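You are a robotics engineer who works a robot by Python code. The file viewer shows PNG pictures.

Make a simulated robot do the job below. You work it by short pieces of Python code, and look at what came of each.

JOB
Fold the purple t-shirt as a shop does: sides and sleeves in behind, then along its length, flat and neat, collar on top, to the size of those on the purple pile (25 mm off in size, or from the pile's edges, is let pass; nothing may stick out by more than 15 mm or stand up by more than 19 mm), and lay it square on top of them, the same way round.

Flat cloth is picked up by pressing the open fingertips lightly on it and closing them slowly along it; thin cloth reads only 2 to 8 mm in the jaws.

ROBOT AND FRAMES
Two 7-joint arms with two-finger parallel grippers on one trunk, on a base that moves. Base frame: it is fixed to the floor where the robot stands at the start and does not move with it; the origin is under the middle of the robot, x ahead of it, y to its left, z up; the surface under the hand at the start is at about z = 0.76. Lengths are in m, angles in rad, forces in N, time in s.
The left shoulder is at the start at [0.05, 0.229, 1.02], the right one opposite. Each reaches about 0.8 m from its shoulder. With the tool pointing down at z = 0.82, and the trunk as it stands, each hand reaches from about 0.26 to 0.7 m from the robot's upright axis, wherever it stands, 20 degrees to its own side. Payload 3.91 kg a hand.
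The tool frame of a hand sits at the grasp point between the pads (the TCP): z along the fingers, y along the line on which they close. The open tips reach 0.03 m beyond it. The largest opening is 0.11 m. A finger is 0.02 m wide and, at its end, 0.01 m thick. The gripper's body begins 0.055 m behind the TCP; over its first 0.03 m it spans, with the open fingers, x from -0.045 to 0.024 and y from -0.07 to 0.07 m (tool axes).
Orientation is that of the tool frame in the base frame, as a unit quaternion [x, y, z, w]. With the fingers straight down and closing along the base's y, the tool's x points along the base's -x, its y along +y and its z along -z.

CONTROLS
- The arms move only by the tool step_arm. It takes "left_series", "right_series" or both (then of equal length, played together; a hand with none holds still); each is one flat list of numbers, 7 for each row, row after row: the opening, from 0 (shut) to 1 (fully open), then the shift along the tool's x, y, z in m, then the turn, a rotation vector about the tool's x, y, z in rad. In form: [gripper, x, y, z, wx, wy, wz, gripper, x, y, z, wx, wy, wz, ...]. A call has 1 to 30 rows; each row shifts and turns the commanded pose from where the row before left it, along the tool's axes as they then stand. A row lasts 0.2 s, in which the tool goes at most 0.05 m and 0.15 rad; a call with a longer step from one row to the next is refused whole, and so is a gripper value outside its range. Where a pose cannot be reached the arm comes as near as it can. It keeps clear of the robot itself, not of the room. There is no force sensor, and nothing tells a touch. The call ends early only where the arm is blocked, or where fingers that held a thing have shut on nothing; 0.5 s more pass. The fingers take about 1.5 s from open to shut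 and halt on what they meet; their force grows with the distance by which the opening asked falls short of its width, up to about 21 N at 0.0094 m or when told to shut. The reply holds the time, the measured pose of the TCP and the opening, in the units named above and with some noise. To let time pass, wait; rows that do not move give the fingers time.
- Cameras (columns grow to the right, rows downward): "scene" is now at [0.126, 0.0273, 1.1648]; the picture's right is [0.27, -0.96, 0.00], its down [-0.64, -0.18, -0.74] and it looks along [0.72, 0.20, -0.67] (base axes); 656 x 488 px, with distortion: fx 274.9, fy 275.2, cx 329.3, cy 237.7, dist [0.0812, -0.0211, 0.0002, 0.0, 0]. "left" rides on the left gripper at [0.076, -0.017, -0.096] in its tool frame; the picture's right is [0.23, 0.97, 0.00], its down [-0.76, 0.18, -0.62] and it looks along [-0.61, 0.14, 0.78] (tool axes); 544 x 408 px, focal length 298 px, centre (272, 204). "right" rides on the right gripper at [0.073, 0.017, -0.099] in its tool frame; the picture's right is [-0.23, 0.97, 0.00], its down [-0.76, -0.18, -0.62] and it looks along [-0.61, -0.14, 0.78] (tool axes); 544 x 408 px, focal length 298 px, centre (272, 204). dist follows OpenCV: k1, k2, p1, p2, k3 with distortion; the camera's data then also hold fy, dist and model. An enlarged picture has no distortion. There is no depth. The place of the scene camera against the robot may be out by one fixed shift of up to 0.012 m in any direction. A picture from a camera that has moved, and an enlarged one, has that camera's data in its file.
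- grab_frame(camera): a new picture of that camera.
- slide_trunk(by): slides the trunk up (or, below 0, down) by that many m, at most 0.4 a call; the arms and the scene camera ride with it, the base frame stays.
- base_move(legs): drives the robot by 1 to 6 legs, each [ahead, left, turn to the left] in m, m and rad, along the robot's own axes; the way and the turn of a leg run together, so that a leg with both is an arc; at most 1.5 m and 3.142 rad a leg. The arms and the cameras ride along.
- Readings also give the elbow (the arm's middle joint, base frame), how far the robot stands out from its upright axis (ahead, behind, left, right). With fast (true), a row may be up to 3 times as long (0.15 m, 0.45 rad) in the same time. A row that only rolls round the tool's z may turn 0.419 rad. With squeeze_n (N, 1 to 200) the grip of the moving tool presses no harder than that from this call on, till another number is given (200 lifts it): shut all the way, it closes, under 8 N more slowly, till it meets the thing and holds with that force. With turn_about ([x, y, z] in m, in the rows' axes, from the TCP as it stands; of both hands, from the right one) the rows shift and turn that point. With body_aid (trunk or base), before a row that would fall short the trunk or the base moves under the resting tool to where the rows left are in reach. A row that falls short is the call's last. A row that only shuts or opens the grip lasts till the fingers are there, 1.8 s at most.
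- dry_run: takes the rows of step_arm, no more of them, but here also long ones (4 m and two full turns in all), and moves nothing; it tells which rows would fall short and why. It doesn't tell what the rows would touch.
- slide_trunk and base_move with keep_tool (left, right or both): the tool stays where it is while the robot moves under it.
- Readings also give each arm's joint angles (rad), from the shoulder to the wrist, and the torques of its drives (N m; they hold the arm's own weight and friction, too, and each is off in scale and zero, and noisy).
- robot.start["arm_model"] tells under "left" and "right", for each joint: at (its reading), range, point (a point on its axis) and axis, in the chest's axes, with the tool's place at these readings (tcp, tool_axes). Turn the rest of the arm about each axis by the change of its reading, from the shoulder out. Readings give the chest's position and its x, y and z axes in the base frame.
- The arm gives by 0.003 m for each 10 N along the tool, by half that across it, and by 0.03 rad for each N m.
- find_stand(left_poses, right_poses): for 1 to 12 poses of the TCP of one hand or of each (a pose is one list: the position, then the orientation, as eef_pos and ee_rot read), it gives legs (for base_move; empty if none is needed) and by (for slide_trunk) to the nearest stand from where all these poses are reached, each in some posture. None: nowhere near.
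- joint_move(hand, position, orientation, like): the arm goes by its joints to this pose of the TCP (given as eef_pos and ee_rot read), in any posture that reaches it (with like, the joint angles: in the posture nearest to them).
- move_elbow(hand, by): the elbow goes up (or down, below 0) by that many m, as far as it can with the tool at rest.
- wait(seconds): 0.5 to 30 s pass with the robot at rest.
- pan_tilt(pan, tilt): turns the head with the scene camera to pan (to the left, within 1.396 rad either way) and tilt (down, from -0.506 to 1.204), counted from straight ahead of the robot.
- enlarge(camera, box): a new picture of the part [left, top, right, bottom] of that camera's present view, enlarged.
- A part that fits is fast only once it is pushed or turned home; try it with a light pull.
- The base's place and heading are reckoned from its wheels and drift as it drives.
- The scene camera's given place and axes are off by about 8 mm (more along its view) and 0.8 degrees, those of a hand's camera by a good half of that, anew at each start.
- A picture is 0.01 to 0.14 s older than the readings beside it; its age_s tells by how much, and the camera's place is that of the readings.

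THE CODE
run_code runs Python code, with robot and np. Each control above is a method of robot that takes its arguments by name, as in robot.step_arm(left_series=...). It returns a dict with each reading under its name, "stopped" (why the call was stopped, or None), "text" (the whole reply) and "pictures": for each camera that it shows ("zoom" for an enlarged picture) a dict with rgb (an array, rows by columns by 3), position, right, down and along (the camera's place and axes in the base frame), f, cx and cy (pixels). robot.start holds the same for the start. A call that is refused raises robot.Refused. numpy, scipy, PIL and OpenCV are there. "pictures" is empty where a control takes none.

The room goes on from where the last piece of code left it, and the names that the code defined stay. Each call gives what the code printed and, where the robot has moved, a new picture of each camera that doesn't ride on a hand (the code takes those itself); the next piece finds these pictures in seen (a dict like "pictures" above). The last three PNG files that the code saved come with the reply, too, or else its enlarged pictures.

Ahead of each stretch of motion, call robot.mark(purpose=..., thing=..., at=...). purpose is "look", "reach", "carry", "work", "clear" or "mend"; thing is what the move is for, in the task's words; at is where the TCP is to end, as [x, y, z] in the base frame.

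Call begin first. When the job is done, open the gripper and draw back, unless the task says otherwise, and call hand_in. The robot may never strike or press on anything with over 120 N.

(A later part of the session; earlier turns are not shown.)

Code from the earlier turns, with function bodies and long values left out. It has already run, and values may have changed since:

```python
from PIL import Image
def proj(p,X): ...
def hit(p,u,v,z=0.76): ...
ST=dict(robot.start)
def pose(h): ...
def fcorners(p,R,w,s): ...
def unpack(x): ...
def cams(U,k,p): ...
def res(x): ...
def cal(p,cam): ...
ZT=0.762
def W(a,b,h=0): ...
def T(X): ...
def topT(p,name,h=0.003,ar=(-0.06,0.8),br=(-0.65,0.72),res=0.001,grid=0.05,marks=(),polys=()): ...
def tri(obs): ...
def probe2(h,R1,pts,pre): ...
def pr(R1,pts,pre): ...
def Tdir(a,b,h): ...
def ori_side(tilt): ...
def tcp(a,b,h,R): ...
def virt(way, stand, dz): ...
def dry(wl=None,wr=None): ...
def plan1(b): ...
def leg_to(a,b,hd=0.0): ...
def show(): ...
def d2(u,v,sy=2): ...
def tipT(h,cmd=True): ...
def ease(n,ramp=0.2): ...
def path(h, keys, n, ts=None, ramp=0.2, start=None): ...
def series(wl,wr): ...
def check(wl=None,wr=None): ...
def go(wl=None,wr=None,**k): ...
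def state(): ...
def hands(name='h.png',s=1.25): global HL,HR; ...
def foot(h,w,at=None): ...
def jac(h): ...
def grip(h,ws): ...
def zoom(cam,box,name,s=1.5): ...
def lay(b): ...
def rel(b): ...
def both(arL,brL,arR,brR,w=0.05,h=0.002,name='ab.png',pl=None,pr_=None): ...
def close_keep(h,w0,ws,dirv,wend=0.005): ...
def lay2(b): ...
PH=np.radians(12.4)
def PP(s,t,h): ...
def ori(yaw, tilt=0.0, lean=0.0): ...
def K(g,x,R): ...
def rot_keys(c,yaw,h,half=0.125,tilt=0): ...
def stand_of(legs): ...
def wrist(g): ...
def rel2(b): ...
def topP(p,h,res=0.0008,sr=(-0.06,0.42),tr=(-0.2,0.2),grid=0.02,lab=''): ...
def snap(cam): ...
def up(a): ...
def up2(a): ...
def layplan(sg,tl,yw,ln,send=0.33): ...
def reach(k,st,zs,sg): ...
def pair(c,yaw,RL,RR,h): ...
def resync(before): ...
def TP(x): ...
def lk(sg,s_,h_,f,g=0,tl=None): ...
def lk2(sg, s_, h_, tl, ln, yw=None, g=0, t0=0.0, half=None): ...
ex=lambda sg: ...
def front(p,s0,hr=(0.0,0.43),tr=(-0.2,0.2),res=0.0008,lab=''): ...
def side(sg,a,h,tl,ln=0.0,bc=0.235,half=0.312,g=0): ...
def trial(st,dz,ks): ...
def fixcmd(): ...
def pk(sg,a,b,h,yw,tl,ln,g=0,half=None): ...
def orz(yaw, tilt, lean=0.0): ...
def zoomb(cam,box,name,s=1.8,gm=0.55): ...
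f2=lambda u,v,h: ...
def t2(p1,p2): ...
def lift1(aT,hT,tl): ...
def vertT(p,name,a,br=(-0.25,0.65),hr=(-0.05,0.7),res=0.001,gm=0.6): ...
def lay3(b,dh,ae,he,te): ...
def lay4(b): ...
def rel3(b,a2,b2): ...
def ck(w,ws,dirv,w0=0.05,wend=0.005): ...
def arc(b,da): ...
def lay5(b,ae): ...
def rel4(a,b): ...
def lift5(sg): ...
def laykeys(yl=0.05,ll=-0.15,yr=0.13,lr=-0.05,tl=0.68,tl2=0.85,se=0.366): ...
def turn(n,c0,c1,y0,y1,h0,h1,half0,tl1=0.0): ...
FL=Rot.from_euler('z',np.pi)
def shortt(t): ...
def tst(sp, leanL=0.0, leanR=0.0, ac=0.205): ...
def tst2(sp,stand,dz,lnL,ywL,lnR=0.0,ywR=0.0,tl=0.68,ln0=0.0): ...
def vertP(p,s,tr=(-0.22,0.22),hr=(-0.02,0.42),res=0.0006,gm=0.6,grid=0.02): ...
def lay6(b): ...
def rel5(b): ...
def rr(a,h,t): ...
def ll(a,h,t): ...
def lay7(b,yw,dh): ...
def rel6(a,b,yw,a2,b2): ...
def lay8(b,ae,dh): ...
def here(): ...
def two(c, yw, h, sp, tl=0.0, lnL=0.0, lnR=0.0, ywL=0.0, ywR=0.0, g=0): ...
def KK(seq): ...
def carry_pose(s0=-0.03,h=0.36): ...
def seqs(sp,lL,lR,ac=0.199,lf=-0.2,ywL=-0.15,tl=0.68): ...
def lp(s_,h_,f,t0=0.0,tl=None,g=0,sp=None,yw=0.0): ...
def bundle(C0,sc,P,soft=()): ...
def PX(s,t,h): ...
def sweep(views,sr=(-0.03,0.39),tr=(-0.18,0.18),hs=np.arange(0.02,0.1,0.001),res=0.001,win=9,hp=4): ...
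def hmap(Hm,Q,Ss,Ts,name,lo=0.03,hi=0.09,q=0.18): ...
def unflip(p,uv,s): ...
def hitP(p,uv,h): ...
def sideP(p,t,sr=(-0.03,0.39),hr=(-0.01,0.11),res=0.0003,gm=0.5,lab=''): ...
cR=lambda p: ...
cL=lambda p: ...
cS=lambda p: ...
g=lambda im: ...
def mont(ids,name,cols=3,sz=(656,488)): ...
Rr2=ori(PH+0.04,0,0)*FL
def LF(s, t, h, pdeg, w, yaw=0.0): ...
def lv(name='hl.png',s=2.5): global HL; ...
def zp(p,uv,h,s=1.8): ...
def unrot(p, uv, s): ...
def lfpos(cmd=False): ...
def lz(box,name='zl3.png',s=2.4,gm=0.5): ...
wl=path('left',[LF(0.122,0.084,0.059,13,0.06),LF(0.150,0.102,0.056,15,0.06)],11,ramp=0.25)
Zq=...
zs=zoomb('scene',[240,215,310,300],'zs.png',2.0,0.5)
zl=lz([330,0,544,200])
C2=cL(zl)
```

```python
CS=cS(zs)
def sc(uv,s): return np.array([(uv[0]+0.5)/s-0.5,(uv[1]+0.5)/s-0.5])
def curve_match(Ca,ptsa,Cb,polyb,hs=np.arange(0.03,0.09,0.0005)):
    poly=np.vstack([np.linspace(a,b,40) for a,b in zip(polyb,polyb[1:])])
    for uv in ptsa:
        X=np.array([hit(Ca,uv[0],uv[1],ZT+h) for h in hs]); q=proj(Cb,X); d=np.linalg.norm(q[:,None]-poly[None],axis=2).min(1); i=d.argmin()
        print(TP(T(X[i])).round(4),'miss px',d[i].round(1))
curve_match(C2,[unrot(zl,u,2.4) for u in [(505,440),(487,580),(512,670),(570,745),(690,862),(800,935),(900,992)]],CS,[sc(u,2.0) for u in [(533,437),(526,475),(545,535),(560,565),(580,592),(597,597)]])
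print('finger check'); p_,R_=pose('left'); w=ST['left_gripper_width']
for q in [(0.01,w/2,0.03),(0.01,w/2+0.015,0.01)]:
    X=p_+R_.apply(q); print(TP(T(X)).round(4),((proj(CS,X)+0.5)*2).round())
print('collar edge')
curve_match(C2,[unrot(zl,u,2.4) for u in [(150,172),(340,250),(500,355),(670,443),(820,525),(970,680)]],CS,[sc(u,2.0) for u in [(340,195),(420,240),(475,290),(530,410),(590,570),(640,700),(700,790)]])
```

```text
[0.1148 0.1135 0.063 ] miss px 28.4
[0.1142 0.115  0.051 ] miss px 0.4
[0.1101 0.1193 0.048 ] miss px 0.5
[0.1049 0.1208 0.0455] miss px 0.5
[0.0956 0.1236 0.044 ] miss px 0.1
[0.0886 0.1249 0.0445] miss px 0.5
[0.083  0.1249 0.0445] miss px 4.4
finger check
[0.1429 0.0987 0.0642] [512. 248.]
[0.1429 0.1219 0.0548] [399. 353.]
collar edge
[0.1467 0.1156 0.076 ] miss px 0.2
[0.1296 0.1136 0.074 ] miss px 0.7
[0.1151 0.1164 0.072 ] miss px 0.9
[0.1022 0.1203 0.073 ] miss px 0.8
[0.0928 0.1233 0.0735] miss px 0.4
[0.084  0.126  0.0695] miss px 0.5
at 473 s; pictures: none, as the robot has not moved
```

```python
wl=path('left',[LF(0.143,0.128,0.056,19,0.06),LF(0.118,0.143,0.058,25,0.058),LF(0.090,0.138,0.058,30,0.055)],11,ramp=0.25)
if check(wl):
    robot.mark(purpose='reach',thing='purple t-shirt',at=[float(x) for x in wl[-1][1]])
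    go(wl); state(); print(lfpos(True),lfpos()); lv(); Zq=zoomb('scene',[180,145,410,320],'z.png',1.8,0.7); zl=lz([200,0,474,240]); C2=cL(zl)
```

```text
left_series 11 max step 0.0094 0.033
every row is in reach
left cmd [ 0.3236 -0.2356  0.0905] meas [ 0.3264 -0.236   0.0888] dR [ 0.001 -0.012 -0.   ] w 0.0561 q [1.604, 0.527, -1.876, 1.792, 1.346, -0.241, 1.775] tau [13.47, 1.34, 7.23, 0.5, 0.17, 0.88, -0.07]
right cmd [ 0.4194 -0.4477  0.0485] meas [ 0.4197 -0.4464  0.0498] dR [ 0.001  0.004 -0.011] w 0.1001 q [1.775, 0.454, -2.131, 0.874, -1.122, 1.344, 1.494] tau [16.18, -1.27, 3.91, -1.21, 0.41, -0.17, 0.0]
[0.09  0.138 0.058] [0.0926 0.1373 0.0559]
at 475 s; pictures: scene, hl.png, z.png, zl3.png
```

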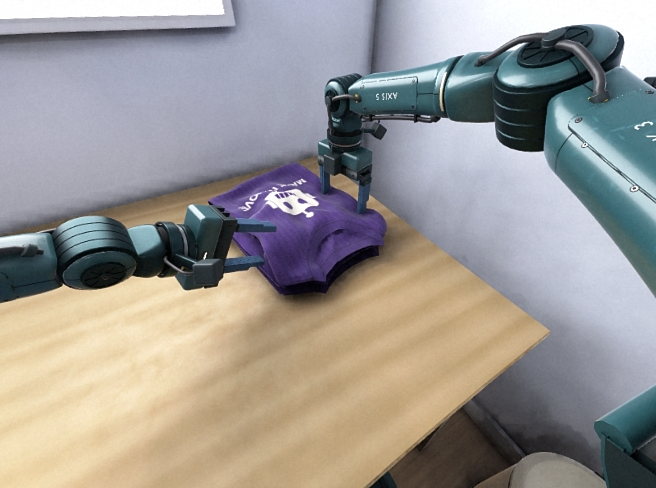

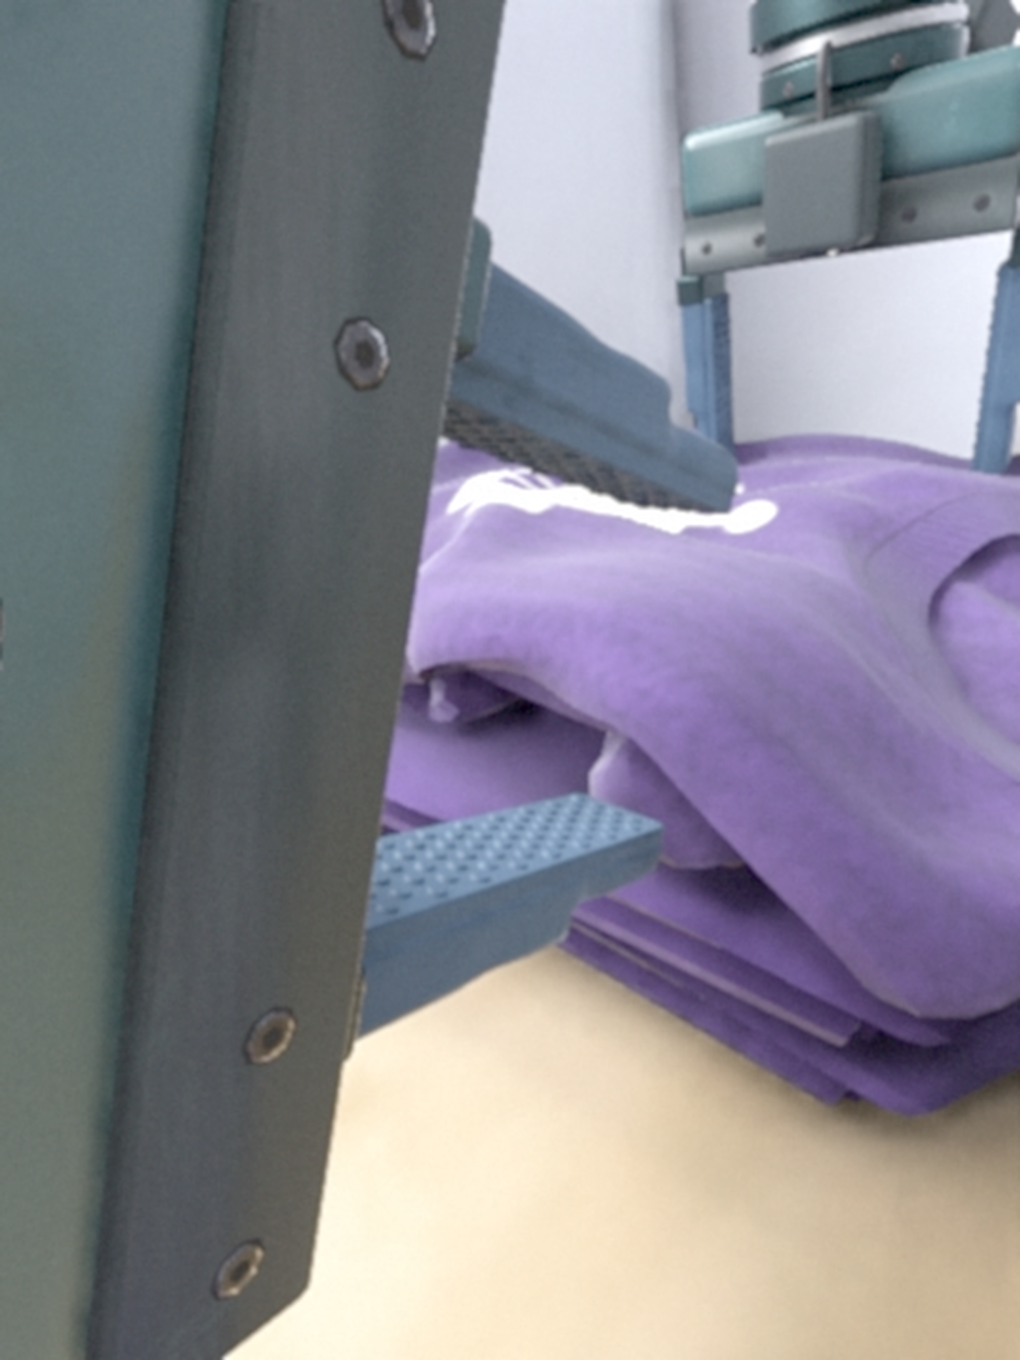

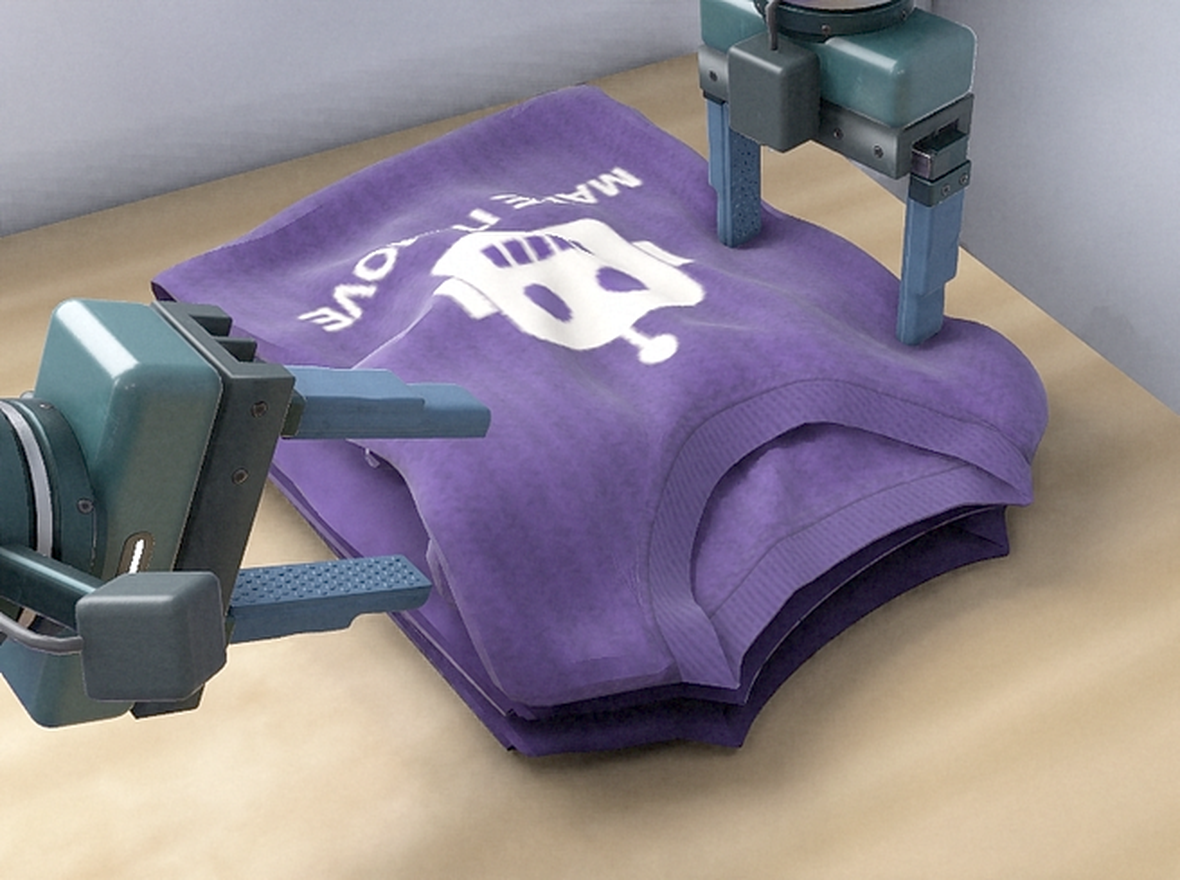

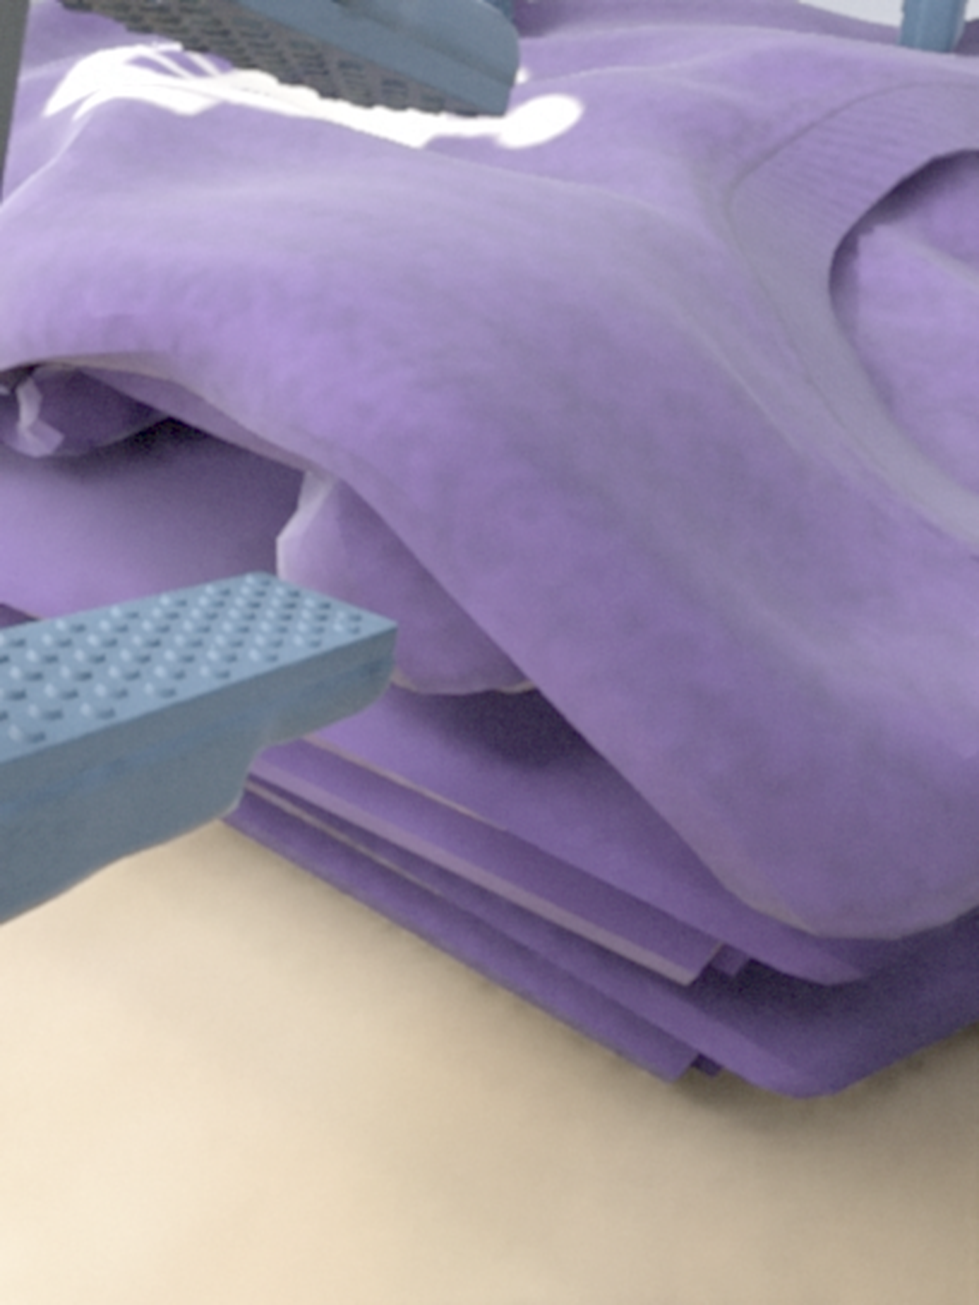

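```python
wl=path('left',[LF(0.091,0.121,0.0585,28,0.055),LF(0.091,0.1135,0.054,28,0.055),LF(0.090,0.112,0.044,30,0.055)],9,ramp=0.25)
if check(wl):
    robot.mark(purpose='work',thing='purple t-shirt',at=[float(x) for x in wl[-1][1]])
    go(wl); state(); print(lfpos(True),lfpos()); zl=lz([200,0,474,240]); C2=cL(zl); zs=zoomb('scene',[240,215,310,300],'zs.png',2.0,0.5)
```

```text
left_series 9 max step 0.0059 0.014
every row is in reach
left cmd [ 0.3292 -0.261   0.0765] meas [ 0.332  -0.2615  0.0762] dR [ 0.004 -0.01   0.003] w 0.0555 q [1.553, 0.443, -1.852, 1.707, 1.309, -0.243, 1.789] tau [12.16, 1.22, 6.17, 0.67, 0.04, 0.27, 0.04]
right cmd [ 0.4194 -0.4477  0.0485] meas [ 0.4196 -0.4464  0.0498] dR [ 0.001  0.004 -0.011] w 0.1001 q [1.773, 0.454, -2.131, 0.874, -1.122, 1.344, 1.494] tau [16.02, -1.19, 3.74, -1.66, 0.36, -0.14, 0.01]
[0.09  0.112 0.044] [0.0927 0.1109 0.0434]
at 478 s; pictures: scene, zl3.png, zs.png
```

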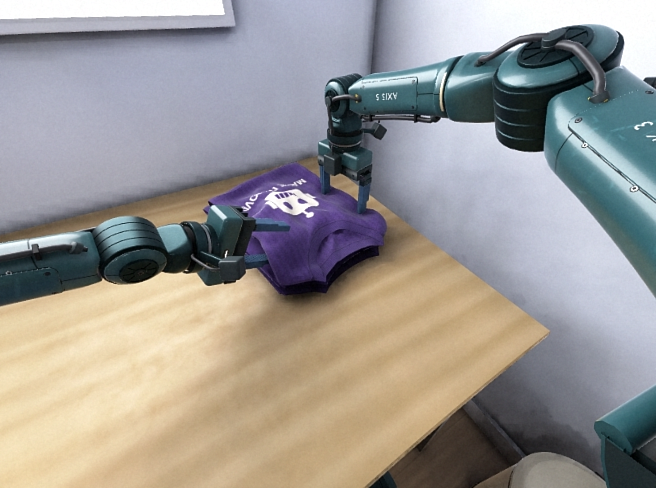

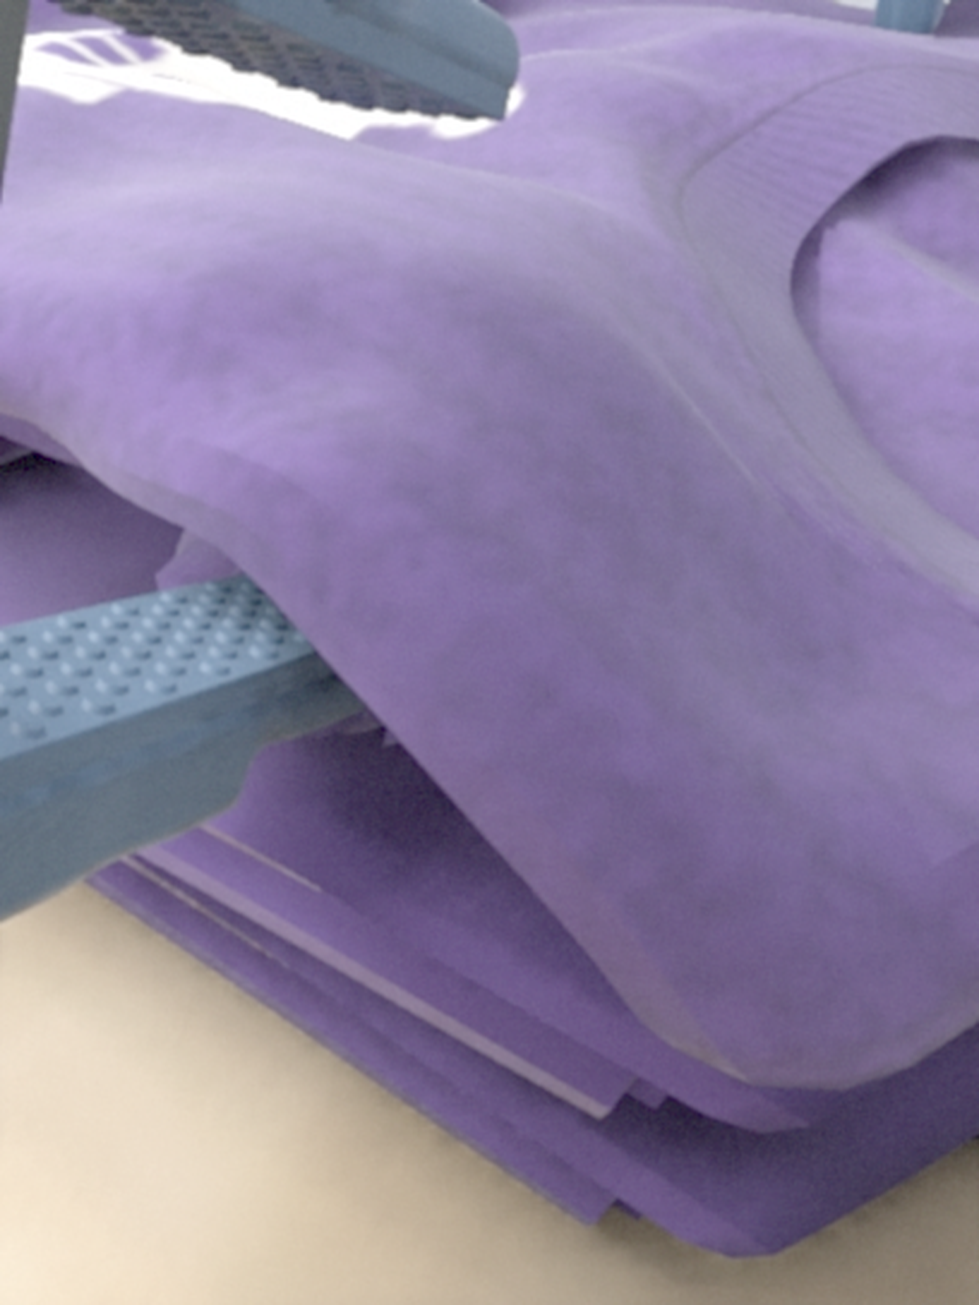

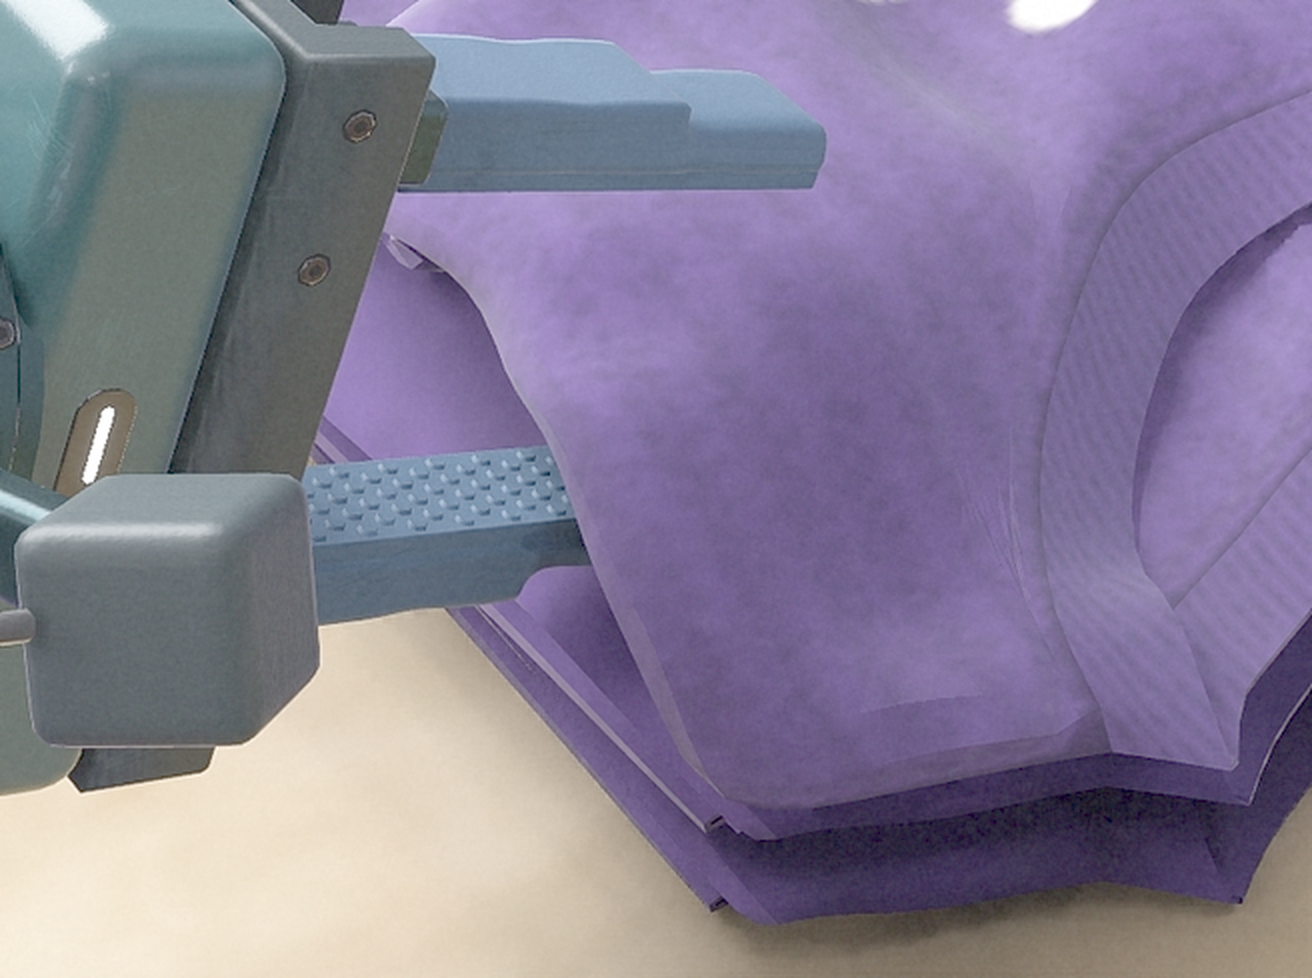

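```python
wl=path('left',[LF(0.074,0.130,0.0438,30,0.055)],9,ramp=0.3)
if check(wl):
    robot.mark(purpose='work',thing='purple t-shirt',at=[float(x) for x in wl[-1][1]])
    go(wl); state(); print(lfpos(True),lfpos()); zl=lz([200,20,474,260]); C2=cL(zl); zs=zoomb('scene',[240,215,310,300],'zs.png',2.0,0.5)
```

```text
left_series 9 max step 0.0034 0.0
every row is in reach
left cmd [ 0.3097 -0.2469  0.0763] meas [ 0.3128 -0.2478  0.0751] dR [ 0.004 -0.012  0.004] w 0.0555 q [1.491, 0.511, -1.796, 1.806, 1.126, -0.297, 1.911] tau [11.61, 1.13, 5.78, 1.62, 0.16, 0.23, 0.04]
right cmd [ 0.4194 -0.4477  0.0485] meas [ 0.4196 -0.4464  0.0498] dR [ 0.001  0.004 -0.011] w 0.1001 q [1.768, 0.452, -2.131, 0.873, -1.124, 1.339, 1.494] tau [16.2, -1.34, 3.75, -1.53, 0.37, -0.12, 0.03]
[0.074  0.13   0.0438] [0.0769 0.1284 0.0423]
at 480 s; pictures: scene, zl3.png, zs.png
```

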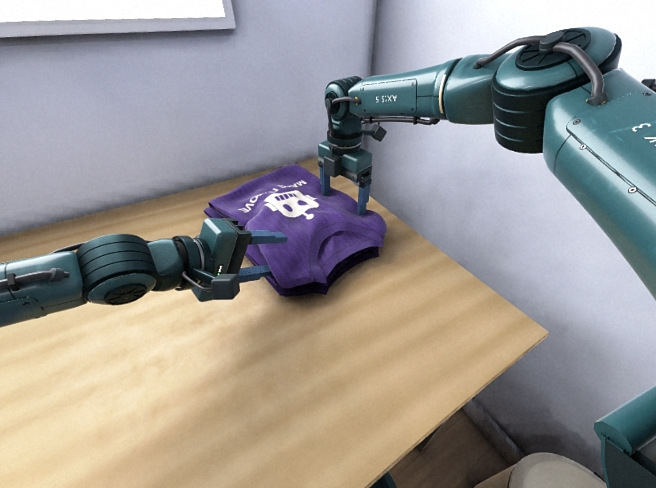

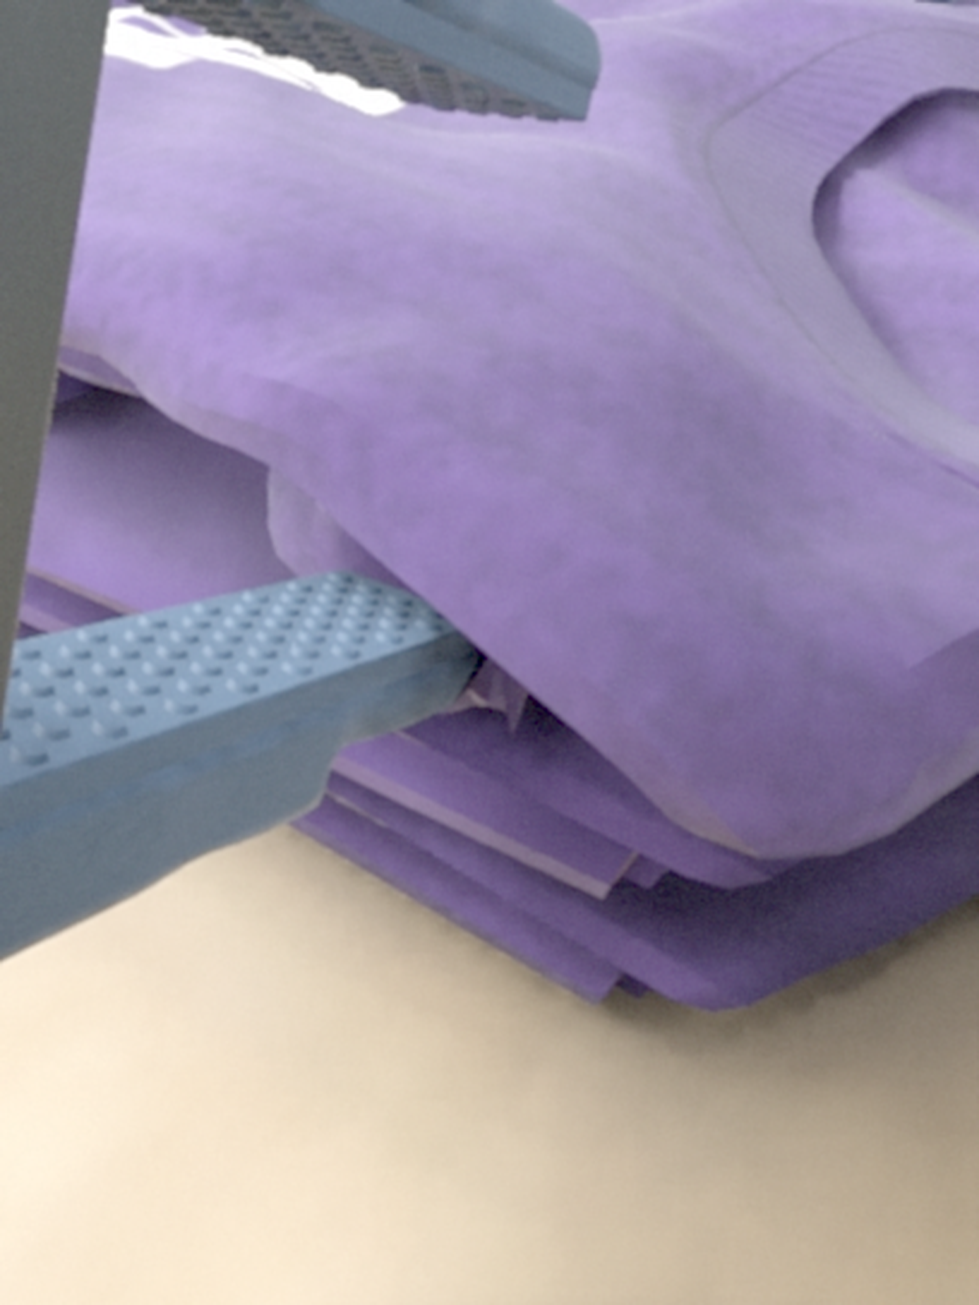

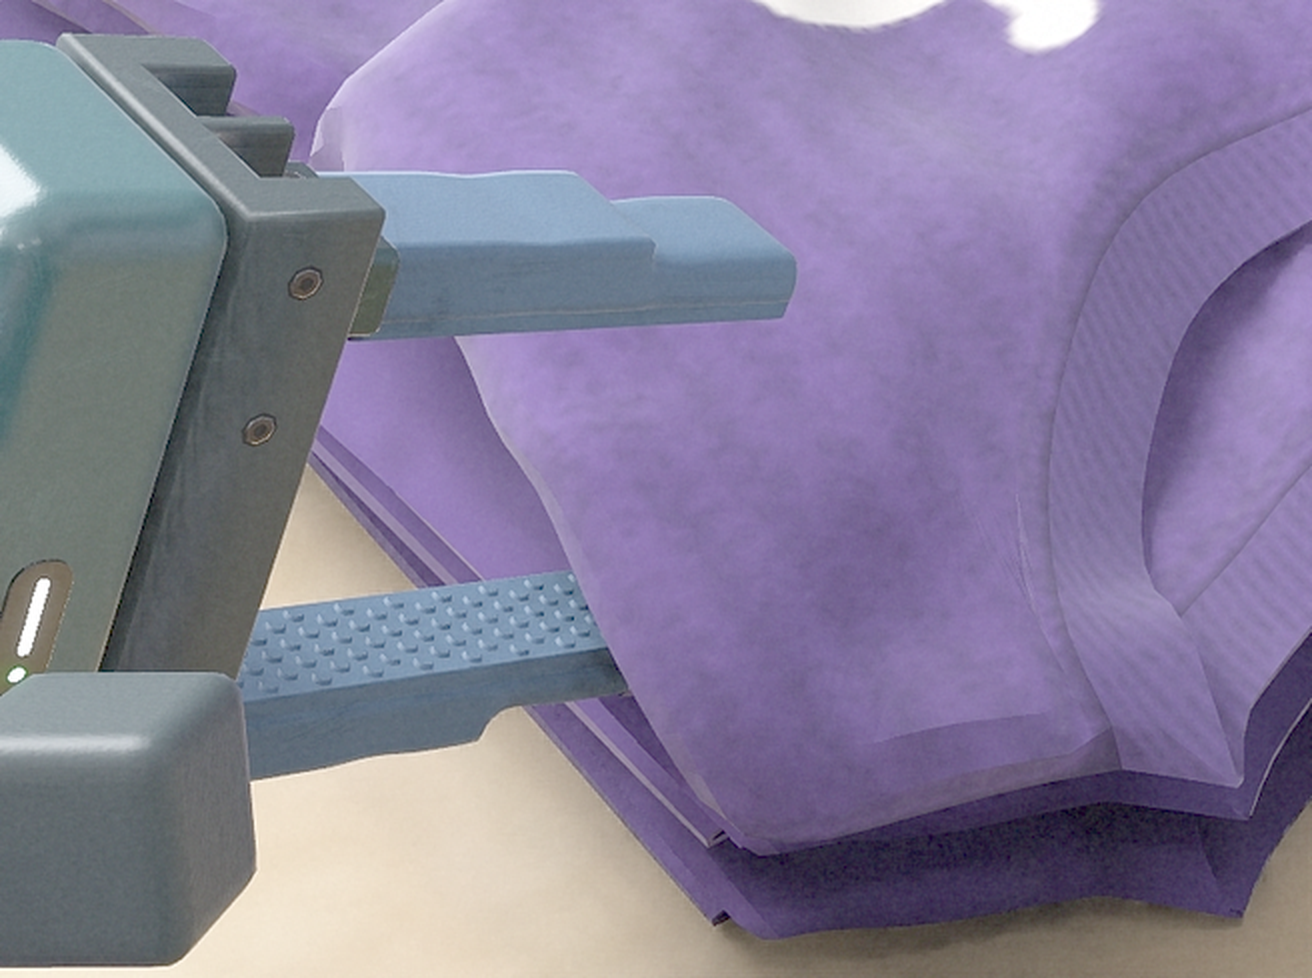

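```python
Zq=zoomb('scene',[180,145,410,320],'z.png',1.8,0.7)
for n,uv,h in [('botL',(1243,917),0.007),('topL',(1246,820),0.024),('botLsh',(765,938),0.007),('hemtop',(718,846),0.021),('hembot',(718,925),0.004)]: print(n,zp(zs,uv,h,2.0).round(4))
print(TP(T(cS(zs)['position'])),TP(T(CS['position'])))
for n,uv,h in [('botL',(1243,908),0.007),('topL',(1251,806),0.024),('botLsh',(765,928),0.007),('hemtop',(712,835),0.021),('hembot',(712,915),0.004)]: print('473',n,hitP(CS,sc(uv,2.0),h).round(4))
print('hem corner',[hitP(C2,unrot(zl,(515,728),2.4),h).round(4) for h in (0.04,0.043)])
```

```text
botL [-0.0069  0.0698  0.007 ]
topL [-0.0031  0.0656  0.024 ]
botLsh [0.0403 0.1279 0.007 ]
hemtop [0.05   0.1281 0.021 ]
hembot [0.0493 0.1309 0.004 ]
[-0.2357953   0.27159124  0.41616459] [-0.2357032   0.27155535  0.41366328]
473 botL [-0.007   0.0699  0.007 ]
473 topL [-0.003   0.0645  0.024 ]
473 botLsh [0.0402 0.1276 0.007 ]
473 hemtop [0.0506 0.1284 0.021 ]
473 hembot [0.0499 0.1313 0.004 ]
hem corner [array([0.0587, 0.1315, 0.04  ]), array([0.0572, 0.1338, 0.043 ])]
at 480 s; pictures: z.png
```

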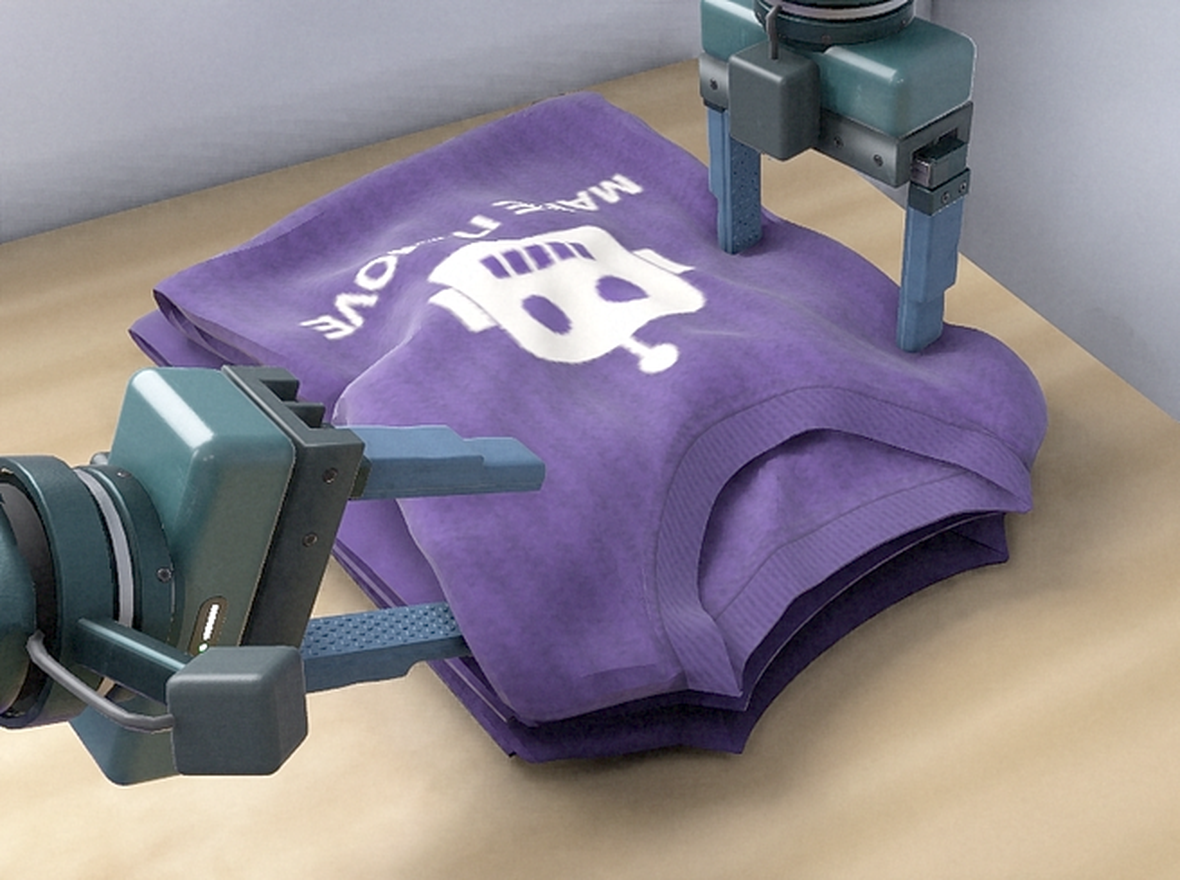

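```python
wl=path('left',[LF(0.060,0.130,0.0432,30,0.055)],6,ramp=0.3)
robot.mark(purpose='work',thing='purple t-shirt',at=[float(x) for x in wl[-1][1]])
go(wl); state(); print(lfpos(True),lfpos()); zl=lz([200,20,474,260]); C2=cL(zl); Zq=zoomb('scene',[180,145,410,320],'z.png',1.8,0.7)
```

```text
left cmd [ 0.2961 -0.2499  0.0757] meas [ 0.3004 -0.2502  0.0747] dR [ 0.002 -0.014  0.005] w 0.0552 q [1.44, 0.518, -1.74, 1.848, 1.03, -0.354, 1.974] tau [10.45, -0.4, 5.39, 2.32, 0.23, 0.27, 0.08]
right cmd [ 0.4194 -0.4477  0.0485] meas [ 0.4196 -0.4465  0.0498] dR [ 0.001  0.004 -0.011] w 0.1001 q [1.768, 0.452, -2.131, 0.873, -1.124, 1.339, 1.494] tau [16.01, -1.46, 3.55, -1.85, 0.33, -0.14, 0.01]
[0.06   0.13   0.0432] [0.0644 0.1288 0.0422]
at 481 s; pictures: scene, zl3.png, z.png
```

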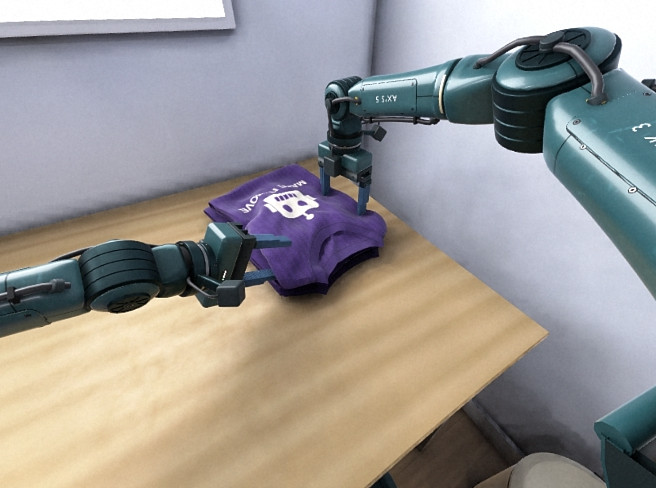

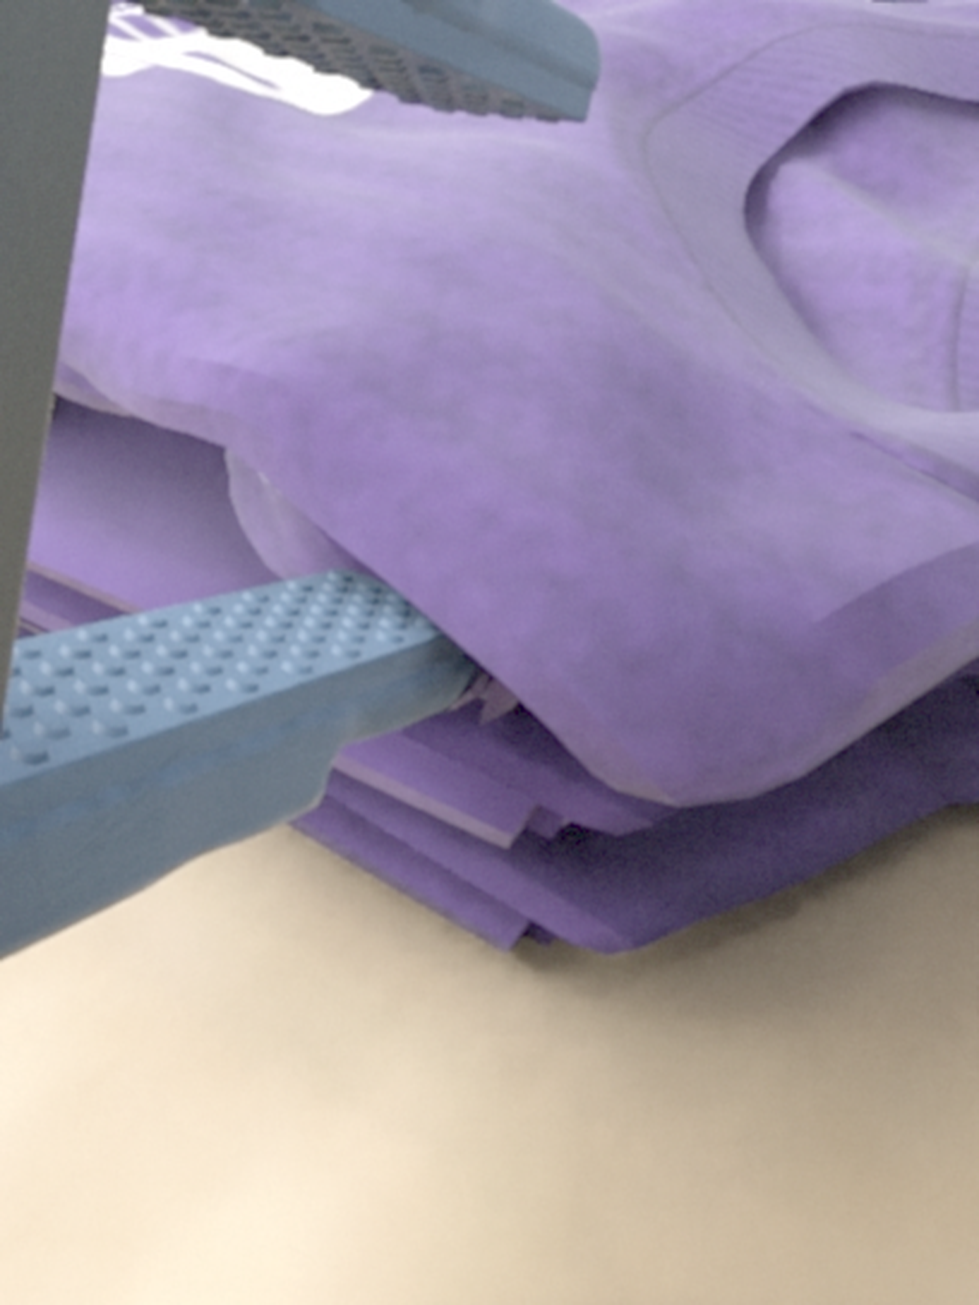

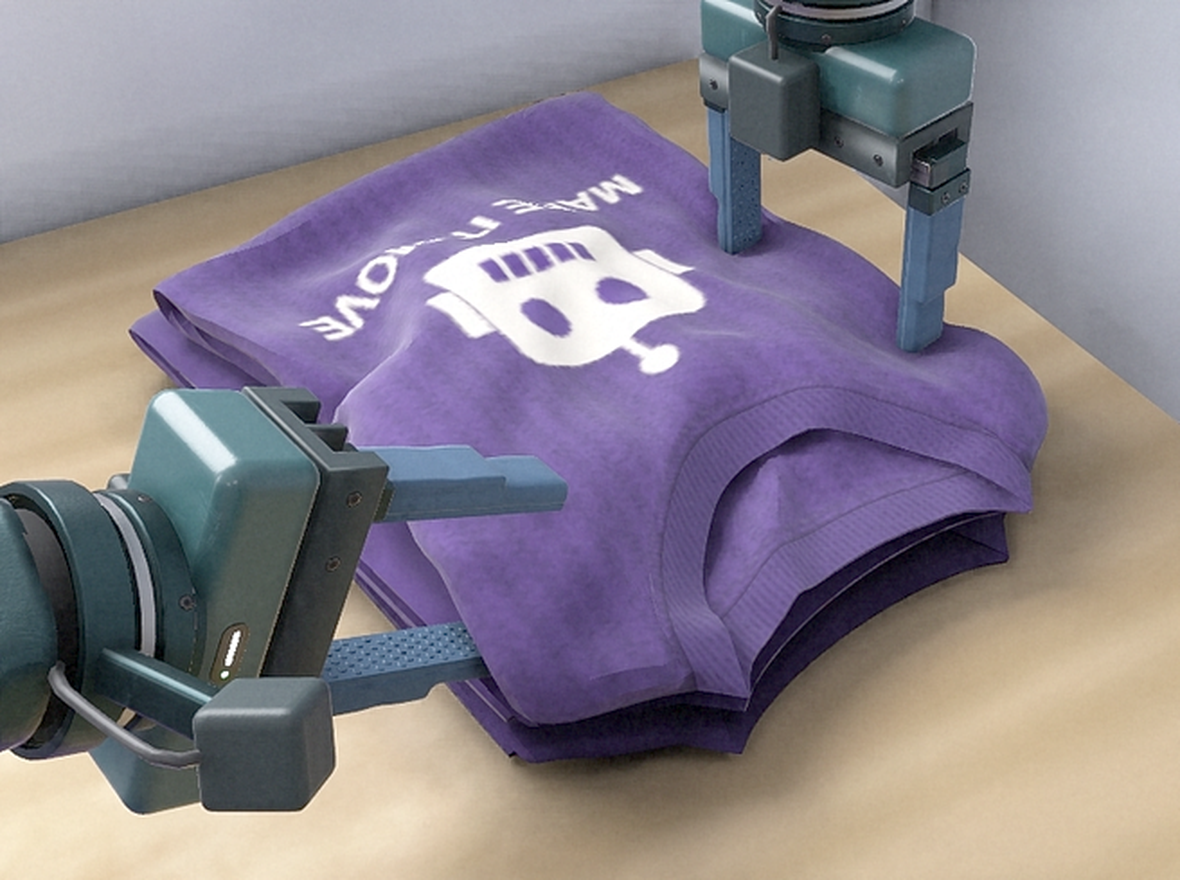

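```python
for n,uv in dict(top=(153,292),bot=(163,315),h1=(200,340),h2=(260,378),c1=(190,322),c2=(300,372),pile=(130,330)).items(): print(n,[zp(Zq,uv,h).round(3) for h in (0.027,0.044,0.052,0.062)])
YW=0.42
wl=path('left',[LF(0.062,0.140,0.049,30,0.055),LF(0.085,0.165,0.054,31,0.055),LF(0.22,0.172,0.054,35,0.055,YW*0.7),LF(0.285,0.150,0.049,40,0.052,YW)],20,ts=[0.13,0.28,0.68,1.0],ramp=0.15)
Rr3=ori(PH,0,0)*FL
wr=path('right',[(0.10,tuple(tipT('right')+[0,0,0.03]),Rr2),(0.06,PP(0.11,-0.03,0.125),Rr3),(0.02,PP(0.062,0.09,0.115),Rr3),(0.012,PP(0.058,0.113,0.085),Rr3)],20,ts=[0.2,0.5,0.8,1.0],ramp=0.15)
check(wl,wr)
ext=[K(*LF(*a)) for a in [(0.305,0.10,0.042,38,0.05,YW),(0.34,0.12,0.045,30,0.012,YW),(0.35,0.125,0.045,30,0.012,YW)]]
print(dry(wl+[(a/0.11,b,c) for a,b,c in ext],wr+[wr[-1]]*2+[(0.1,tcp(*PP(0.058,0.113,0.048),Rr3),Rr3)]))
```

```text
top [array([0.38 , 0.109, 0.027]), array([0.353, 0.116, 0.044]), array([0.34 , 0.119, 0.052]), array([0.324, 0.124, 0.062])]
bot [array([0.358, 0.114, 0.027]), array([0.332, 0.121, 0.044]), array([0.32 , 0.124, 0.052]), array([0.305, 0.128, 0.062])]
h1 [array([0.328, 0.11 , 0.027]), array([0.303, 0.117, 0.044]), array([0.291, 0.12 , 0.052]), array([0.277, 0.124, 0.062])]
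h2 [array([0.283, 0.103, 0.027]), array([0.26 , 0.11 , 0.044]), array([0.249, 0.114, 0.052]), array([0.236, 0.118, 0.062])]
c1 [array([0.344, 0.107, 0.027]), array([0.319, 0.114, 0.044]), array([0.307, 0.117, 0.052]), array([0.292, 0.122, 0.062])]
c2 [array([0.274, 0.087, 0.027]), array([0.252, 0.095, 0.044]), array([0.242, 0.099, 0.052]), array([0.229, 0.104, 0.062])]
pile [array([0.357, 0.131, 0.027]), array([0.331, 0.137, 0.044]), array([0.319, 0.14 , 0.052]), array([0.304, 0.143, 0.062])]
left_series 20 max step 0.0222 0.042
right_series 20 max step 0.0291 0.007
every row is in reach
every row is in reach
at 481 s; pictures: scene
```

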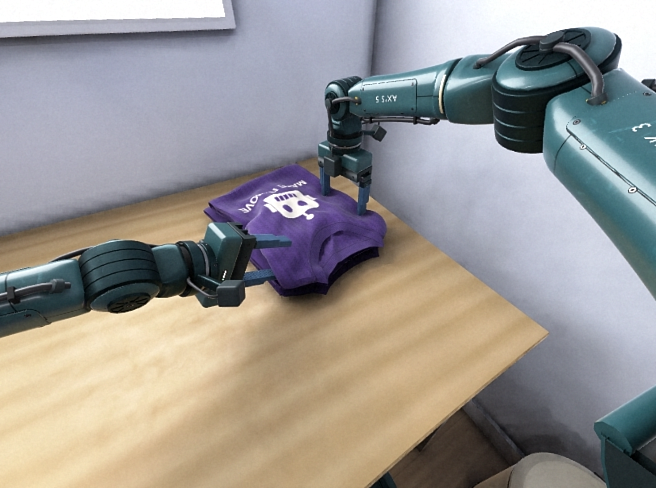

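```python
robot.mark(purpose='reach',thing='purple t-shirt',at=[float(x) for x in wl[-1][1]])
go(wl[:10],wr[:10]); state(); print(lfpos(True),lfpos()); lv(); HR=snap('right'); Zq=zoomb('scene',[180,145,410,320],'z.png',1.8,0.7)
Image.fromarray(g(HR['rgb'])).resize((1088,816),Image.LANCZOS).save('hr.png')
```

```text
left cmd [ 0.3842 -0.1844  0.0857] meas [ 0.3868 -0.1847  0.0837] dR [-0.002 -0.009  0.004] w 0.0561 q [1.63, 0.6, -1.897, 1.721, 1.414, -0.29, 1.752] tau [14.37, 0.22, 7.04, -0.09, 0.12, 0.85, -0.04]
right cmd [ 0.3752 -0.3771  0.125 ] meas [ 0.3748 -0.3761  0.124 ] dR [ 0.005  0.004 -0.011] w 0.0595 q [1.993, 0.51, -2.112, 1.258, -1.122, 1.393, 1.826] tau [16.43, -0.81, 5.26, -2.91, 0.1, 0.07, -0.03]
[0.1567 0.1765 0.0543] [0.1593 0.176  0.0519]
at 484 s; pictures: scene, hl.png, z.png, hr.png
```

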